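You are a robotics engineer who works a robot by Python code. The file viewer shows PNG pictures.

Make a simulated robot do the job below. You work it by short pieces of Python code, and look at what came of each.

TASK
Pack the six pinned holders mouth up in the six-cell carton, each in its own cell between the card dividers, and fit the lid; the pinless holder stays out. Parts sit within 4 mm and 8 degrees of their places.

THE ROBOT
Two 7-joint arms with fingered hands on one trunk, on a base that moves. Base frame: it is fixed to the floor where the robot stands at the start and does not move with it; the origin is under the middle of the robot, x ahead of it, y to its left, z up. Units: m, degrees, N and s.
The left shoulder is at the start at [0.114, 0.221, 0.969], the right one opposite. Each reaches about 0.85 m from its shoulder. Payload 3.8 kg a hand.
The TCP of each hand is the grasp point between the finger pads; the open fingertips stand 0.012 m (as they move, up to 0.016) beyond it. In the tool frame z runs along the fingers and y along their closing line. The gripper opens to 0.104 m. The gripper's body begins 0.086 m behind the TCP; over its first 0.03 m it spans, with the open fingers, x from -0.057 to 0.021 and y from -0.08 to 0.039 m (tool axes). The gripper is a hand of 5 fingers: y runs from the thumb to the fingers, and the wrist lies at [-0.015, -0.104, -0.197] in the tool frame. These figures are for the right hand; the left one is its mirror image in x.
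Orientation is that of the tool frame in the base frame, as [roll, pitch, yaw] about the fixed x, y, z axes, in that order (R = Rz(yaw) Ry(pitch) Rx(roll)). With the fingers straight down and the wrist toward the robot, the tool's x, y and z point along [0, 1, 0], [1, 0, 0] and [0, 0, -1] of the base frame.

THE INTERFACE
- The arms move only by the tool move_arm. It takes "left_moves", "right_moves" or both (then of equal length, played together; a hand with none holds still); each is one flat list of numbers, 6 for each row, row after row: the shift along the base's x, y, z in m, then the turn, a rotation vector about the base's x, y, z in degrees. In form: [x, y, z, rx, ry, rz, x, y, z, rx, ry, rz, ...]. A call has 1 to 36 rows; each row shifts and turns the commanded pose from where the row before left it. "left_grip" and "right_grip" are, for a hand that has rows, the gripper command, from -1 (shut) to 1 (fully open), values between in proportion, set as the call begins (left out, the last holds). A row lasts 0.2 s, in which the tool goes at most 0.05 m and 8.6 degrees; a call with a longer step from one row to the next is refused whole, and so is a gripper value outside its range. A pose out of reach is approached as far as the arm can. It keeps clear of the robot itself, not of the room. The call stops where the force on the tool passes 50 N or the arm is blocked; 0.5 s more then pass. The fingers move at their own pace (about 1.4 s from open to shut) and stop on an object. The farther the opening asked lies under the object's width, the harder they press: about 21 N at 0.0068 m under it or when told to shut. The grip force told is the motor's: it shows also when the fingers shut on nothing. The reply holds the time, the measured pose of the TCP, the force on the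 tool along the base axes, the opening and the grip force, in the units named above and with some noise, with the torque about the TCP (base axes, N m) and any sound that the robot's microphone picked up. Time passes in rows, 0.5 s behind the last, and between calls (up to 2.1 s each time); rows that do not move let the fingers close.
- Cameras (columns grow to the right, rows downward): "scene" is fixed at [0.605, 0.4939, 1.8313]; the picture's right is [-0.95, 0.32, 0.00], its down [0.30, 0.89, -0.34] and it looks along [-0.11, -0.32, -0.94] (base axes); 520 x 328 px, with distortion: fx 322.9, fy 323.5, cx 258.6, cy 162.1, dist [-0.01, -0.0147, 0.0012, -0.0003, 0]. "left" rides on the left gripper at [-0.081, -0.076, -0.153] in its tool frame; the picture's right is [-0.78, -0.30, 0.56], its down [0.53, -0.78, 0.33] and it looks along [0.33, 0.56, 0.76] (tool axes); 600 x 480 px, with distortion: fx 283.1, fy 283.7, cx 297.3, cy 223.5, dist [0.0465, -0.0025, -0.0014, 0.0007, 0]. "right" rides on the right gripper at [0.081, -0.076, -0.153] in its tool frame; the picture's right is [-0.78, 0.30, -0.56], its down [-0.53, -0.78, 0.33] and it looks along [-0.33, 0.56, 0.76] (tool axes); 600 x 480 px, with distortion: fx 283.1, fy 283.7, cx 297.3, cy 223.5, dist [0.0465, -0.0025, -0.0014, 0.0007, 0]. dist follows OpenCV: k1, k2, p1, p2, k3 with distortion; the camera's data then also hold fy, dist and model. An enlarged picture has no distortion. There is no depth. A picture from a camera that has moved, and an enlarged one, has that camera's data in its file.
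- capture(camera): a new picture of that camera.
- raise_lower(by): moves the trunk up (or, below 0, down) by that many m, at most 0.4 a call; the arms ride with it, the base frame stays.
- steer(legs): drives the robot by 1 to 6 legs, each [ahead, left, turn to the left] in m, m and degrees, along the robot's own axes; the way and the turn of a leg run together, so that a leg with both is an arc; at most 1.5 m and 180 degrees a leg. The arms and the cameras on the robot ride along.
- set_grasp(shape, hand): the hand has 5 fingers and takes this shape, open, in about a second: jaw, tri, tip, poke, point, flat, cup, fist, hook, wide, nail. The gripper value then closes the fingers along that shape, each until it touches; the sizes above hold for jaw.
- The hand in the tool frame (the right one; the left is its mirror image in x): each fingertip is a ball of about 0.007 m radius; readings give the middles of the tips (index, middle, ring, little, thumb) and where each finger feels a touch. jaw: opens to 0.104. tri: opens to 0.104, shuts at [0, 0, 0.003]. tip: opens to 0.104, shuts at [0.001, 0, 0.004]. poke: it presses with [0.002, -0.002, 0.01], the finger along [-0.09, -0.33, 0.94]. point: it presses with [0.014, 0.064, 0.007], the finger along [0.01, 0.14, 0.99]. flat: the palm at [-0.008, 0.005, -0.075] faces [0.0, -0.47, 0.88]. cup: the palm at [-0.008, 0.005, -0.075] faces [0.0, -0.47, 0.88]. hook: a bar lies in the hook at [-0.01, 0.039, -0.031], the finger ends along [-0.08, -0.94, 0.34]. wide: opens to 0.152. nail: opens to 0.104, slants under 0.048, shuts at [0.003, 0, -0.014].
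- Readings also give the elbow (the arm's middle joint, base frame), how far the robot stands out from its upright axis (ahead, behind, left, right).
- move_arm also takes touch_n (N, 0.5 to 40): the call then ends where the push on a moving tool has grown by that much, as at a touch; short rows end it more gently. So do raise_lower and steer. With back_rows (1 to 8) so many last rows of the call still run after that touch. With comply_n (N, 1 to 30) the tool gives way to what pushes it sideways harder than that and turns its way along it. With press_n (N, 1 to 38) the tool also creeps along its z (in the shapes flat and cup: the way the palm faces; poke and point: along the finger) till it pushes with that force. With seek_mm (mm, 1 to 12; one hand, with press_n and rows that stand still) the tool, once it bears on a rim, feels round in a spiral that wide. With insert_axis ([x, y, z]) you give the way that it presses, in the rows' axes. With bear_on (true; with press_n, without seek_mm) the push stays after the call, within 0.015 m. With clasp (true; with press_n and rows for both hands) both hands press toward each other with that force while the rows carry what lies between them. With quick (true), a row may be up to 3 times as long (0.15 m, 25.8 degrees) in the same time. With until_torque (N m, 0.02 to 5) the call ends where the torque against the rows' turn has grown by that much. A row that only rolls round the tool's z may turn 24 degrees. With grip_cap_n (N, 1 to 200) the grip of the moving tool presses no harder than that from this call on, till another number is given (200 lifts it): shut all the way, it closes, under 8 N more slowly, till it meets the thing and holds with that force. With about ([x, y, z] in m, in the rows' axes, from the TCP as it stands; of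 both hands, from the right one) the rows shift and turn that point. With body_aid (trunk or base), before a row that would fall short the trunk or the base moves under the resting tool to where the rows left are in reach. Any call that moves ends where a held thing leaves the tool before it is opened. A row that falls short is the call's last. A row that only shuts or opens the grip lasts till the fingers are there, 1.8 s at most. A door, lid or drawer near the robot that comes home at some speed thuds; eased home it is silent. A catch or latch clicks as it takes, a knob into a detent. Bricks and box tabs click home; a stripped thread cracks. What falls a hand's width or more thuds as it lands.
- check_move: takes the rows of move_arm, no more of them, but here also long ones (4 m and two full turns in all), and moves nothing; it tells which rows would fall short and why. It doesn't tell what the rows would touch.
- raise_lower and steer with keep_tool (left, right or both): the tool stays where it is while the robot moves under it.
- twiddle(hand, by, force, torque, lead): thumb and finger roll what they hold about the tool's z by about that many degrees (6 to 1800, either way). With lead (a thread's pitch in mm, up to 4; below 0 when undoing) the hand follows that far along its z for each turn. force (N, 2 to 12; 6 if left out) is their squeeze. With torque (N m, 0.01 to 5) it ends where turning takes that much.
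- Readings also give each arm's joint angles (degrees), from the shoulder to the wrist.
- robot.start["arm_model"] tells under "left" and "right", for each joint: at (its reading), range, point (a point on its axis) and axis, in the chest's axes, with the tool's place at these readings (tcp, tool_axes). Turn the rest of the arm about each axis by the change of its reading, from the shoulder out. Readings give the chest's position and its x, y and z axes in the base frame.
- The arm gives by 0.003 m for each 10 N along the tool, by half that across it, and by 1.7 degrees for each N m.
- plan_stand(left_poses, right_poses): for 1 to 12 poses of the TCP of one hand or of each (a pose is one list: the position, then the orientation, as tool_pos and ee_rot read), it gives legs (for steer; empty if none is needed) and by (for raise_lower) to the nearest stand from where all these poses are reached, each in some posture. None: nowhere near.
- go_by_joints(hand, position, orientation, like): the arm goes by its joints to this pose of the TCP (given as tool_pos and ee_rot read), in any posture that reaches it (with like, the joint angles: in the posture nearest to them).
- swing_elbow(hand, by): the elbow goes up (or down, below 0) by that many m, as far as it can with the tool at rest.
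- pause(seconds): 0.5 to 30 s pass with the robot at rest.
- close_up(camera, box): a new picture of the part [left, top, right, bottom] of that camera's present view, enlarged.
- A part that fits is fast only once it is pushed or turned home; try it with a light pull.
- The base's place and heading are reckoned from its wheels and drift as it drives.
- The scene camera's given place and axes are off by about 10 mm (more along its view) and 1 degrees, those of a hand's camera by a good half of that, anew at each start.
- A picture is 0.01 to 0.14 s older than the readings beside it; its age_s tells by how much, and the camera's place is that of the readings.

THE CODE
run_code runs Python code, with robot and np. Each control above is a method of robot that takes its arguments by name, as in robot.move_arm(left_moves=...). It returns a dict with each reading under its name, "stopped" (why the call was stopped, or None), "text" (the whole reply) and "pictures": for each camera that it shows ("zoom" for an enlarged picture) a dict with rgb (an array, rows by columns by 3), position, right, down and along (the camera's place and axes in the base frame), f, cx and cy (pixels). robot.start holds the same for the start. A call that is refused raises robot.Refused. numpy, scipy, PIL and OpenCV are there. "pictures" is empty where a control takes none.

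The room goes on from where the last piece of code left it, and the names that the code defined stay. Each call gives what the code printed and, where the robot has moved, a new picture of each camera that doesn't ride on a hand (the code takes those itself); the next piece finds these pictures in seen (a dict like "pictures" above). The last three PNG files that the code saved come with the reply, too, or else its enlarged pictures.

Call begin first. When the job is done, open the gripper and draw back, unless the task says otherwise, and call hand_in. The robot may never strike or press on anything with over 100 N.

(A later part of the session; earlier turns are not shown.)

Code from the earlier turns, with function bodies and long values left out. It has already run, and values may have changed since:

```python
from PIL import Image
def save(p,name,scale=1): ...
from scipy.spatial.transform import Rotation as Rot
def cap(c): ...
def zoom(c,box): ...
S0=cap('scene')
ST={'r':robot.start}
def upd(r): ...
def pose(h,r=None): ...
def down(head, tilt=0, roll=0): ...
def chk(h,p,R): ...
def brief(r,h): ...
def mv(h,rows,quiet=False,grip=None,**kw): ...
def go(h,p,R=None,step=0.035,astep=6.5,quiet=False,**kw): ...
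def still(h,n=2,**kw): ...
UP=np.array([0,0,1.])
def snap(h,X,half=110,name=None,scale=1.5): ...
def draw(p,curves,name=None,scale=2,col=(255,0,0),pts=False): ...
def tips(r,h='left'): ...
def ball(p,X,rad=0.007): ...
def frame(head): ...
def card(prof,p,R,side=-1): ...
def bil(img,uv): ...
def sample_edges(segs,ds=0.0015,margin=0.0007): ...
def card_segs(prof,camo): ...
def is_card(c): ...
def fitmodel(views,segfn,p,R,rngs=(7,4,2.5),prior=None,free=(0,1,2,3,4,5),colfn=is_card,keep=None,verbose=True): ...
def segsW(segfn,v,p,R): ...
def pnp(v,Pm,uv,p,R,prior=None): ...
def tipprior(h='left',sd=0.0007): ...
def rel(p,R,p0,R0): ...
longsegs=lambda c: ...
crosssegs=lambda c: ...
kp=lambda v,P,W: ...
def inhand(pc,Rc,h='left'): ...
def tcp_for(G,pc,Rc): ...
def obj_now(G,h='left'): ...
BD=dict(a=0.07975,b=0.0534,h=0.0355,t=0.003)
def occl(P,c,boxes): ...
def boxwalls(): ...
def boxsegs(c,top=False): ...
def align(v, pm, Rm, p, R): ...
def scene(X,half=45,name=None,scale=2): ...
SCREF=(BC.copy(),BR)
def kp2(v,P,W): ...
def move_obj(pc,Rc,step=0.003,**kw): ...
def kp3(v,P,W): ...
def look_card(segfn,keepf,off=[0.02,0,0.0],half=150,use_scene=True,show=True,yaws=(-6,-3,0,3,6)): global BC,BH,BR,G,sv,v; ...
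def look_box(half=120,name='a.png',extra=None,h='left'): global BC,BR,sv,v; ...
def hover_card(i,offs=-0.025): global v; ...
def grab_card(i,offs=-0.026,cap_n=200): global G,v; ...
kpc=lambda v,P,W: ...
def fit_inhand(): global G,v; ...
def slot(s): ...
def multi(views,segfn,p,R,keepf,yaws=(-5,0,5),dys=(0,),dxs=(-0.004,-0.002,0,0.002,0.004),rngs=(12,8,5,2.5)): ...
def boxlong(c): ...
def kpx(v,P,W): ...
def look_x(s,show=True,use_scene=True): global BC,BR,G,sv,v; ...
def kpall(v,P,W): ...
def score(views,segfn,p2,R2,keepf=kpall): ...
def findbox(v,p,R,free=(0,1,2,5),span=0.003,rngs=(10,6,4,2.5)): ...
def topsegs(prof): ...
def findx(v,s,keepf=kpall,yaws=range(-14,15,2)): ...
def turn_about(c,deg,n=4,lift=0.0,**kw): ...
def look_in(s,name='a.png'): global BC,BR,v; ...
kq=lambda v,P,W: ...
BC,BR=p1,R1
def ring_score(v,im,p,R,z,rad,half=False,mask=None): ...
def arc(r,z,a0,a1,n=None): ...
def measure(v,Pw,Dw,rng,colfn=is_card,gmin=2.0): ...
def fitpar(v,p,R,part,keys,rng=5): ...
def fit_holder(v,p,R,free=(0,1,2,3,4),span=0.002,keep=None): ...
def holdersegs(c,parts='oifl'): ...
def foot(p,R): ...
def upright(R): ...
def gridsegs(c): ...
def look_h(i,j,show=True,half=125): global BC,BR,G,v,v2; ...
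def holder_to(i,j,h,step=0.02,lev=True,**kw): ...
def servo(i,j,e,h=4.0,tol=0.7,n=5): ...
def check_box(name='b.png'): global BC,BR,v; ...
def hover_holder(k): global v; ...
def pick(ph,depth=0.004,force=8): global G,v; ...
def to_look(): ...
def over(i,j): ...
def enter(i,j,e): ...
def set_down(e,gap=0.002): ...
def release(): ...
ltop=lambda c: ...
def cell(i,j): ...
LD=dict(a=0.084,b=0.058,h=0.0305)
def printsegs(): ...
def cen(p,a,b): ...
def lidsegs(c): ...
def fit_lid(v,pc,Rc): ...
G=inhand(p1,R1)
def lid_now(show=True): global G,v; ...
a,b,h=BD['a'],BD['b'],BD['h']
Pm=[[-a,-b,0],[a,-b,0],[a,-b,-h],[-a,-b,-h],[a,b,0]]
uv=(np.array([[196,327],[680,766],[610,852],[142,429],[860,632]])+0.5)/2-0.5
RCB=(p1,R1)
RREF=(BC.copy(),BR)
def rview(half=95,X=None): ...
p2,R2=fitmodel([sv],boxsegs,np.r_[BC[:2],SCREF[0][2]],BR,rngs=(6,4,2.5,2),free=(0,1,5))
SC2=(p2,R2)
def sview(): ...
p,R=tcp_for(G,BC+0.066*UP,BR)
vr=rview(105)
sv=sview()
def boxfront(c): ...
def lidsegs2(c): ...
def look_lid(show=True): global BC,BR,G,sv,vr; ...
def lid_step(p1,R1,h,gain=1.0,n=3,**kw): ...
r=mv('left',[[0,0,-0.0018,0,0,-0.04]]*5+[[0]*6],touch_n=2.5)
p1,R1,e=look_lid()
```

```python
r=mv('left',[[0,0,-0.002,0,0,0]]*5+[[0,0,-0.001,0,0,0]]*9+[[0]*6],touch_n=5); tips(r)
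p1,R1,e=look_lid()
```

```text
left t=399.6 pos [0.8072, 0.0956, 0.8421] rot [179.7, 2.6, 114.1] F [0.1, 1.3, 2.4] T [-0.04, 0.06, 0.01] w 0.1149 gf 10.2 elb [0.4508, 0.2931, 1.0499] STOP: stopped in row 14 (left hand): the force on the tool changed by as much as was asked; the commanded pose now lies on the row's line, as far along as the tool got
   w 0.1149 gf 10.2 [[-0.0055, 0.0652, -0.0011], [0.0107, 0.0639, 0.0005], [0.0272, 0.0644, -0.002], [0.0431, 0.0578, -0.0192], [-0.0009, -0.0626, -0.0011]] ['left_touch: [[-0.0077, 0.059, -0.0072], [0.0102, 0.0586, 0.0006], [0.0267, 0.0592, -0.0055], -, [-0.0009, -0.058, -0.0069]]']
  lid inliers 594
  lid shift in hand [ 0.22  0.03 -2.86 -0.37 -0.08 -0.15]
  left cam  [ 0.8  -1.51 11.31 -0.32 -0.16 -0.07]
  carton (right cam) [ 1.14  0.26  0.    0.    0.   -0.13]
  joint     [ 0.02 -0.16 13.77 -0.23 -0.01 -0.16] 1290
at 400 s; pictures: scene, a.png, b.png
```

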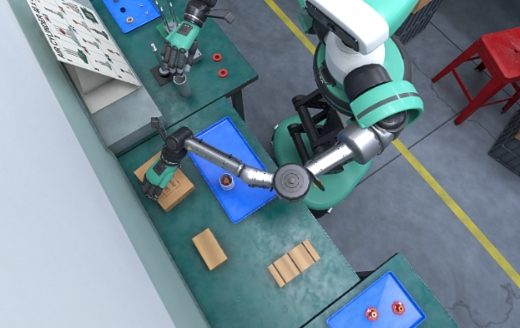

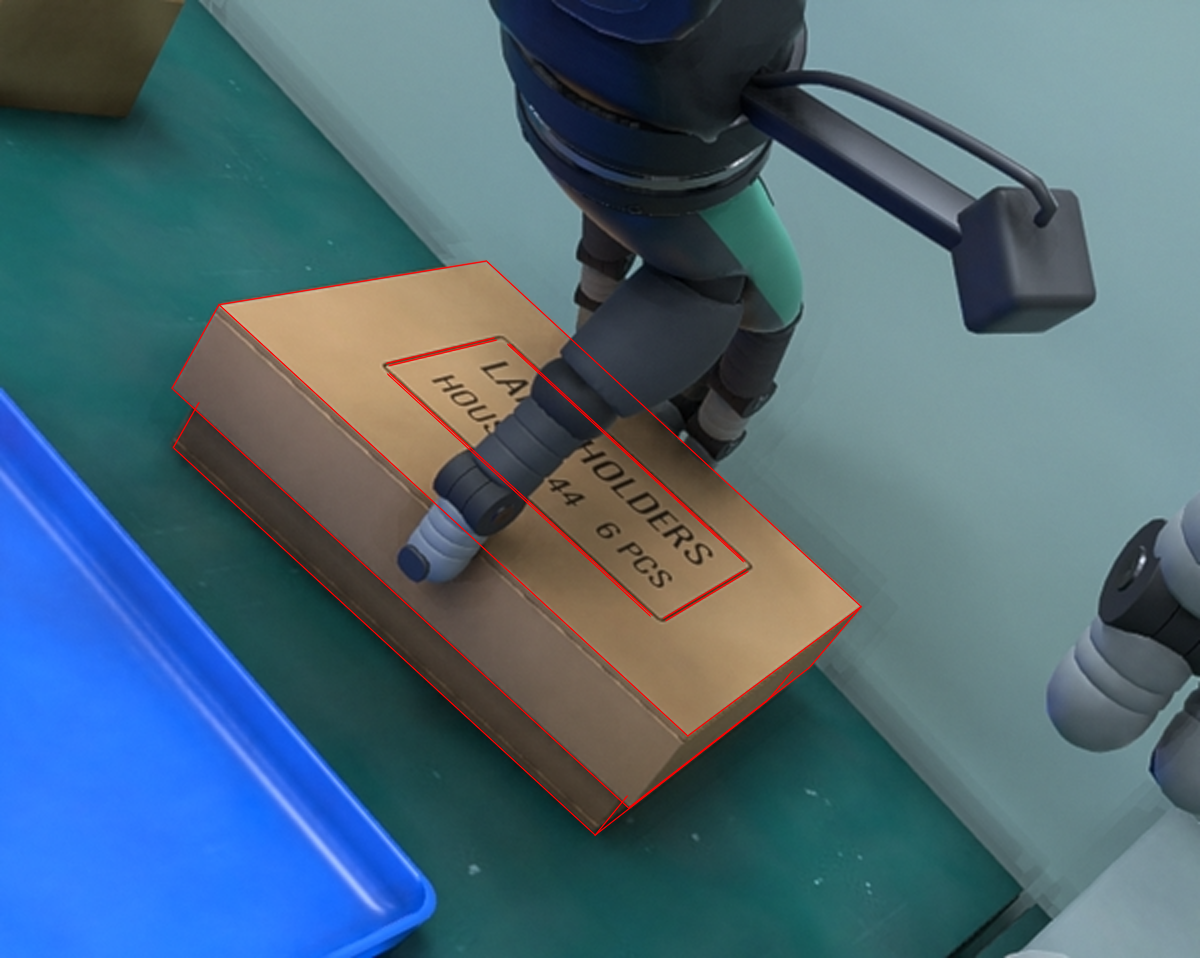

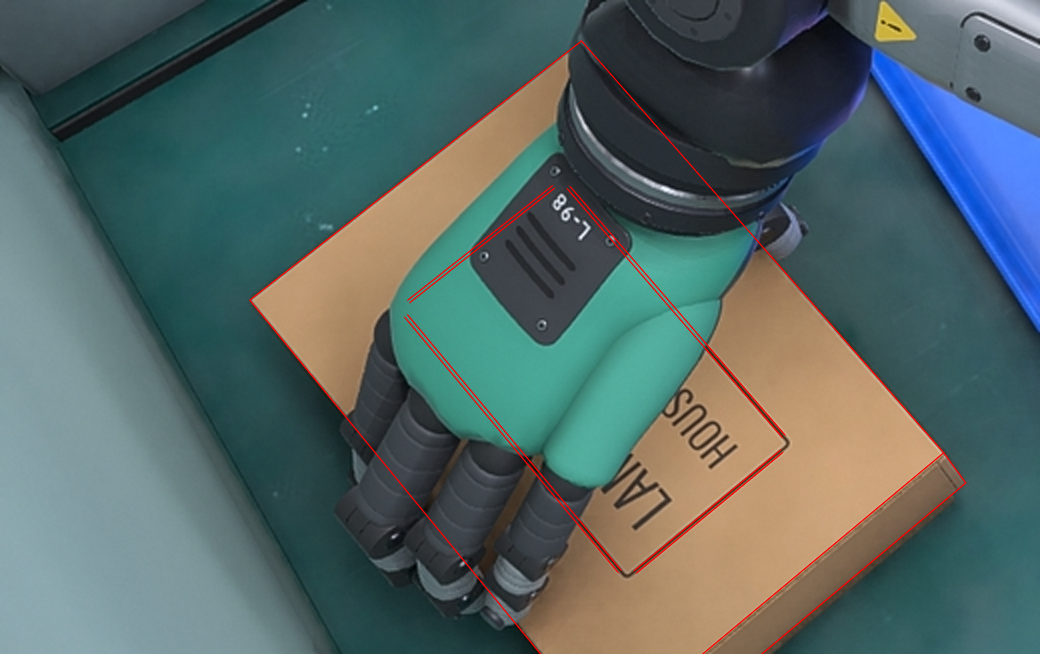

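```python
r=still('left',1,grip=0.68); tips(r)
r=mv('left',[[0,0,0.004,0,0,0]]*4+[[0,0,0.015,0,0,0]]*3+[[0]*6],touch_n=4)
go('left',[0.76,0.16,0.95],down(0),quiet=True)
r=upd(robot.set_grasp(shape='tri',hand='left')); r=still('left',1,grip=-0.8,grip_cap_n=200); tips(r)
def lid_rest():
    global vr,sv
    vr=rview(105); sv=sview()
    pb,Rb=fitmodel([vr],boxfront,BC,BR,rngs=(6,4,2.5),free=(0,1,5),verbose=False); print('carton',rel(pb,Rb,*RREF))
    p1,R1=fitmodel([vr,sv],lidsegs2,BC+0.0135*UP,BR,rngs=(8,5,3,2,1.5)); print('lid vs carton',rel(p1,R1,pb,Rb))
    save(vr,'a.png',2)
lid_rest()
```

```text
left t=400.8 pos [0.8072, 0.097, 0.8419] rot [179.7, 2.6, 114.1] F [-0.3, 0.1, 0.2] T [-0.01, 0.04, 0.02] w 0.1278 gf 0.2 elb [0.4545, 0.2911, 1.0515] STOP: None
   w 0.1278 gf 0.2 [[-0.0063, 0.0708, -0.0048], [0.0103, 0.072, -0.0035], [0.027, 0.071, -0.0073], [0.0437, 0.0651, -0.0254], [0.0005, -0.071, -0.0063]] []
left t=404.1 pos [0.8066, 0.0963, 0.9016] rot [179.7, 2.6, 114.1] F [0.5, 0.2, -0.1] T [-0.03, 0.01, 0.01] w 0.128 gf 0.1 elb [0.4555, 0.2953, 1.0704] STOP: None
left t=408.5 pos [0.7614, 0.1601, 0.9502] rot [180.0, 0.0, 90.3] F [-0.6, -0.5, 0.2] T [0.01, -0.03, 0.0] w 0.0101 gf 0.1 elb [0.4121, 0.3896, 1.086] STOP: None
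   w 0.0101 gf 0.1 [[-0.0088, 0.012, 0.0041], [0.0085, 0.0119, 0.004], [0.0252, -0.0075, -0.0547], [0.0362, -0.009, -0.0618], [0.0002, -0.0142, 0.0029]] []
carton [ 1.05  0.31  0.    0.    0.   -0.2 ]
  fit n [986, 471] med px 0.30 sd [0.01 0.02 0.02 0.02 0.02 0.02]
lid vs carton [-1.05 -0.34 13.78 -0.27 -0.05  0.06]
at 408 s; pictures: scene, a.png
```

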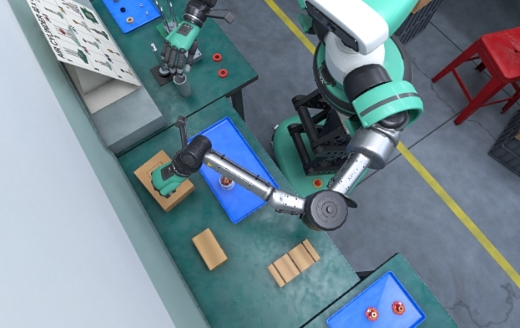

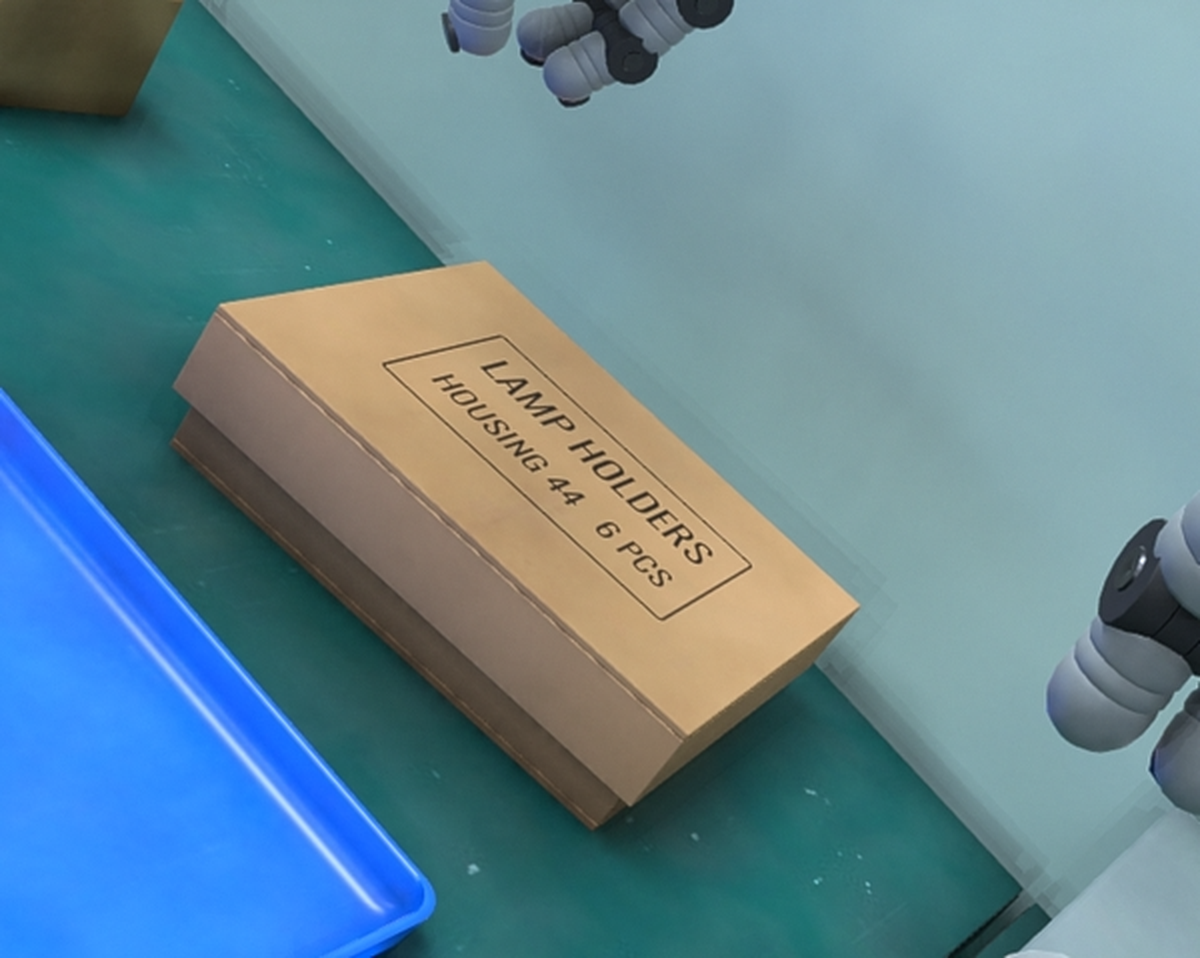

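```python
top=BC+0.0138*UP
go('left',top+0.03*UP,down(0),step=0.02,quiet=True)
r=mv('left',[[0,0,-0.003,0,0,0]]*4+[[0,0,-0.001,0,0,0]]*14,touch_n=9); tips(r)
r=upd(robot.pause(seconds=0.5)); brief(r,'left')
mv('left',[[0,0,0.004,0,0,0]]*3+[[0,0,0.02,0,0,0]]*3,quiet=True)
go('left',[0.70,0.22,0.98],down(0),quiet=True)
lid_rest()
```

```text
left t=414.4 pos [0.807, 0.0995, 0.8609] rot [-179.8, 0.1, 89.7] F [-1.2, -0.6, 8.9] T [-0.01, 0.16, -0.03] w 0.0113 gf 0.1 elb [0.4464, 0.3199, 1.0509] STOP: None
   w 0.0113 gf 0.1 [[-0.0087, 0.0136, 0.0044], [0.0085, 0.0119, 0.004], [0.0252, -0.0075, -0.0547], [0.0362, -0.009, -0.0618], [0.001, -0.0132, 0.0029]] ['left_touch: [[-0.0059, 0.0138, 0.0126], -, -, -, [-0.003, -0.0164, 0.0122]]']
left t=414.9 pos [0.8073, 0.0996, 0.8609] rot [-179.8, 0.1, 89.7] F [0.6, 0.1, 8.9] T [-0.01, 0.06, 0.0] w 0.0115 gf 0.1 elb [0.4467, 0.3228, 1.055] STOP: None
carton [ 1.03  0.27  0.    0.    0.   -0.2 ]
  fit n [986, 625] med px 0.30 sd [0.02 0.02 0.02 0.02 0.02 0.02]
lid vs carton [-0.98 -0.29 13.79 -0.28  0.    0.13]
at 418 s; pictures: scene, a.png
```

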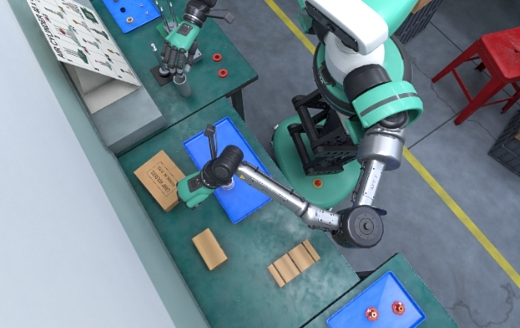

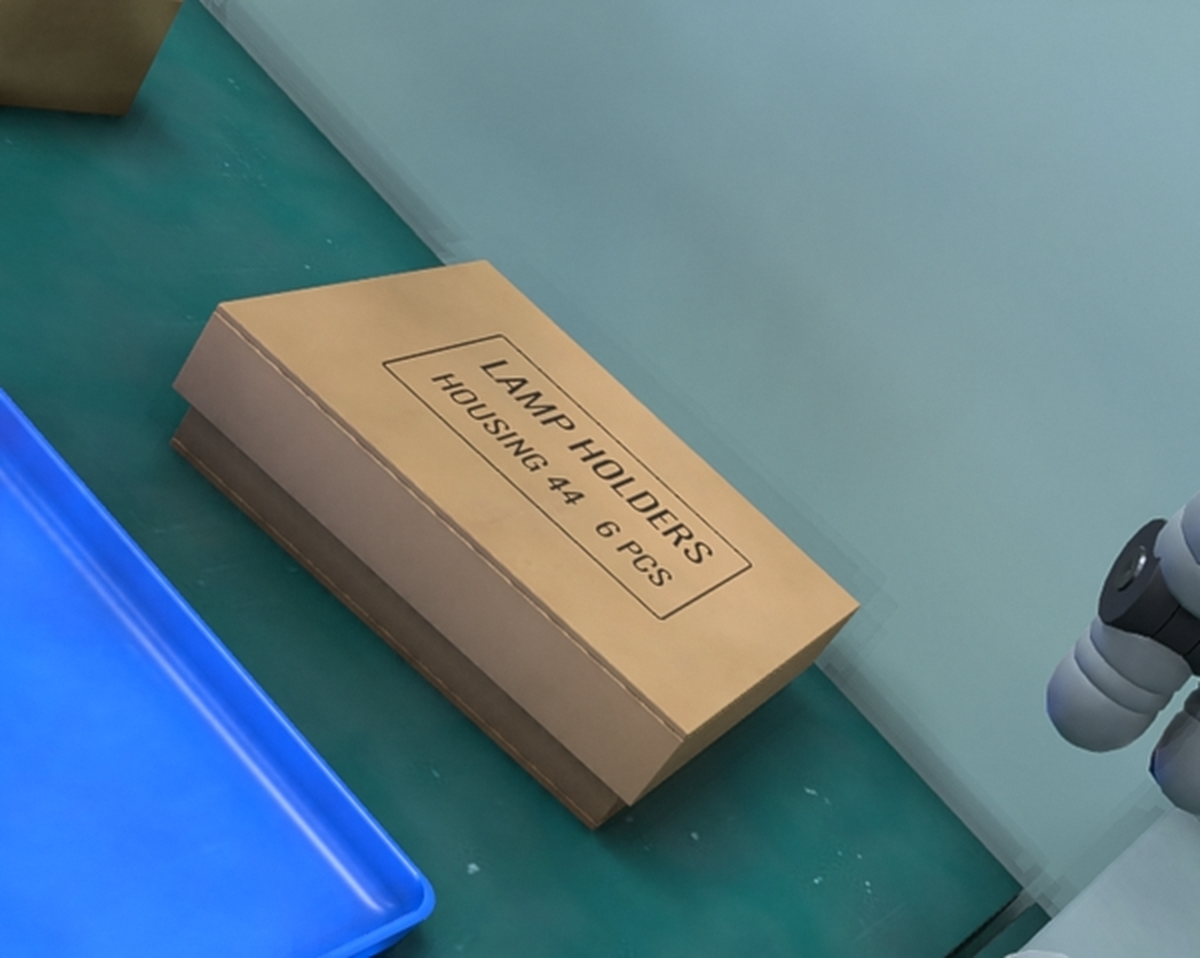

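```python
go('left',[0.62,0.36,1.10],down(0),quiet=True)
r=upd(robot.set_grasp(shape='jaw',hand='left')); still('left',1,grip=1)
go('right',[0.58,-0.14,1.15],down(10,10),grip=1); still('right',1,grip=1)
fin=cap('scene')
Image.fromarray(np.hstack([S0['rgb'],fin['rgb']])).resize((1820,574),Image.LANCZOS).save('a.png')
save(zoom('scene',[125,110,285,230]),'b.png',2)
print('carton moved mm',((BC-SCREF[0])*1e3).round(1),'deg',np.degrees((BR*SCREF[1].inv()).as_rotvec()).round(1))
```

```text
left t=421.4 pos [0.6196, 0.3609, 1.1011] rot [-179.8, 0.4, 89.8] F [-0.3, 0.7, 0.2] T [0.03, 0.01, 0.02] w 0.1037 gf 0.0 elb [0.2682, 0.4995, 1.1148] STOP: None
right t=423.5 pos [0.58, -0.139, 1.1494] rot [170.0, 0.2, 99.9] F [0.1, 0.5, -0.5] T [-0.03, 0.01, 0.02] w 0.0962 gf 0.0 elb [0.3514, -0.4427, 1.1598] STOP: None
right t=423.8 pos [0.5797, -0.1389, 1.1495] rot [170.0, 0.3, 100.0] F [-0.4, 0.1, -1.0] T [0.01, 0.03, -0.01] w 0.0962 gf 0.1 elb [0.3514, -0.4427, 1.1598] STOP: None
carton moved mm [7.3 6.  0.9] deg [ 0.   0.  -1.1]
at 425 s; pictures: scene, a.png, b.png
```

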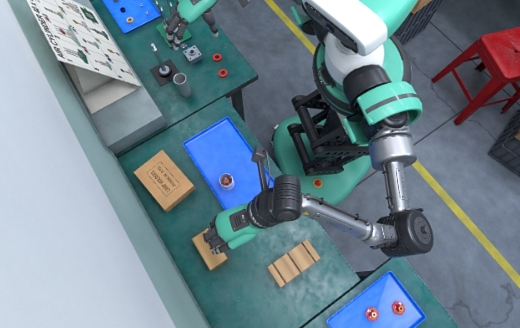

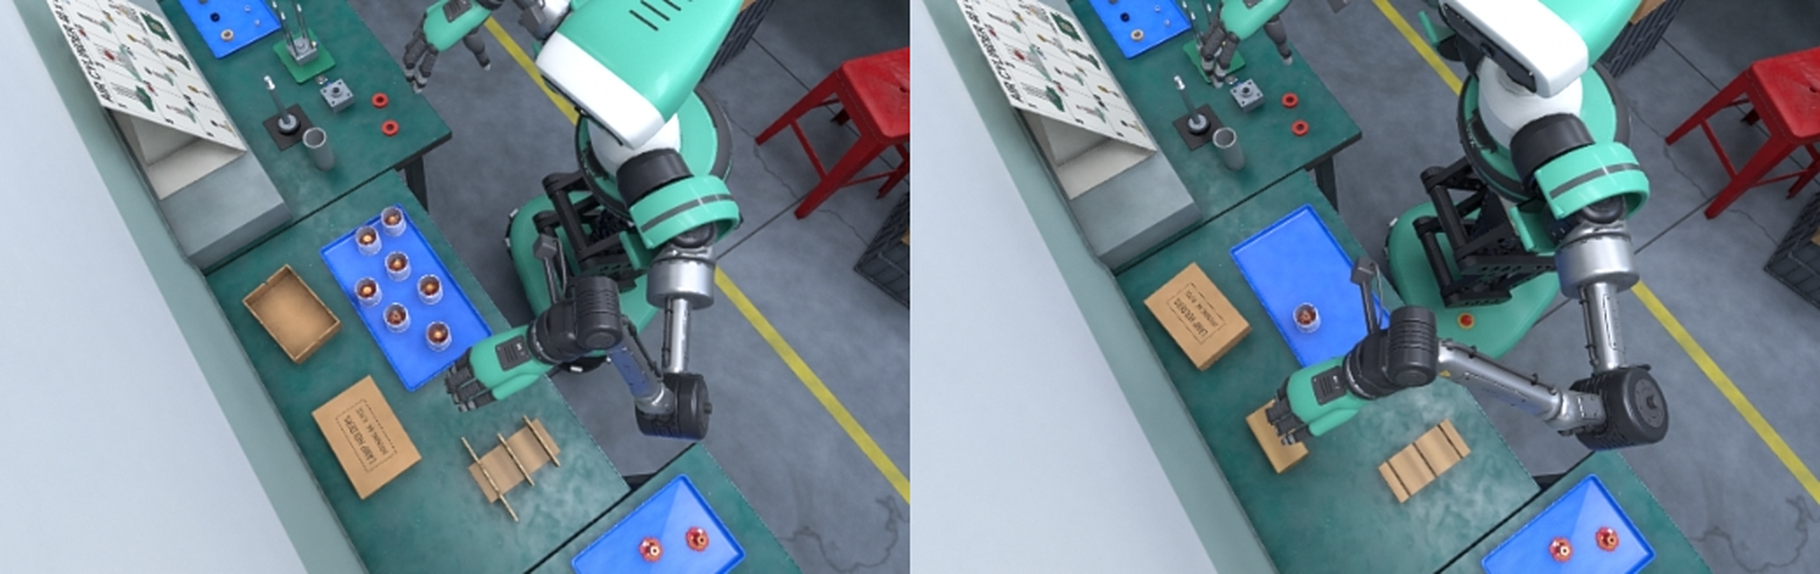

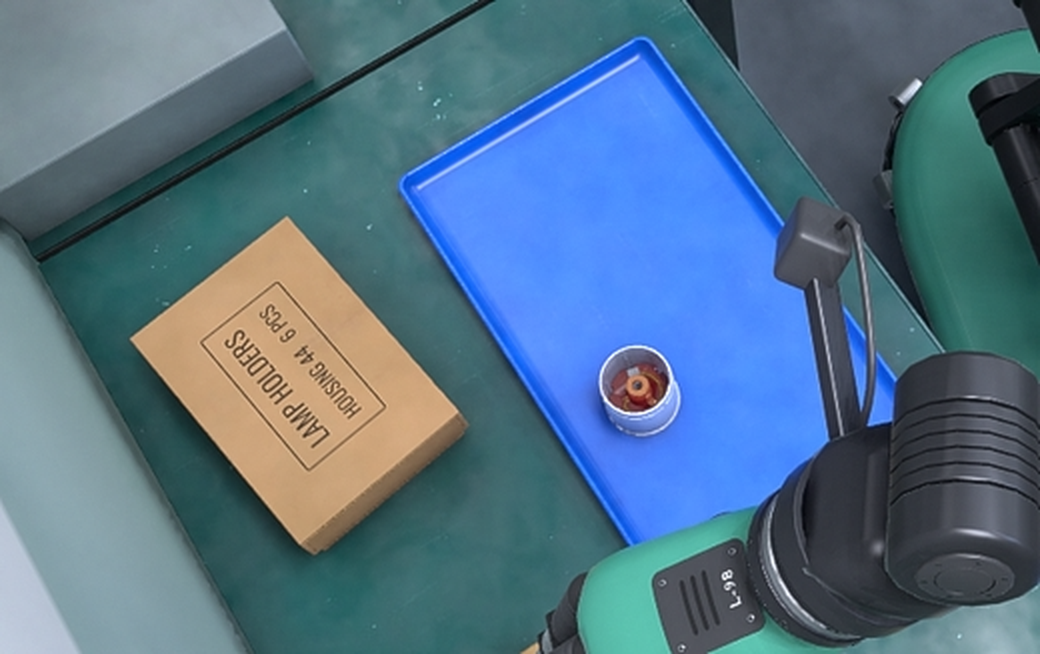

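Request:
hand_in()

```text
Handed in.
```

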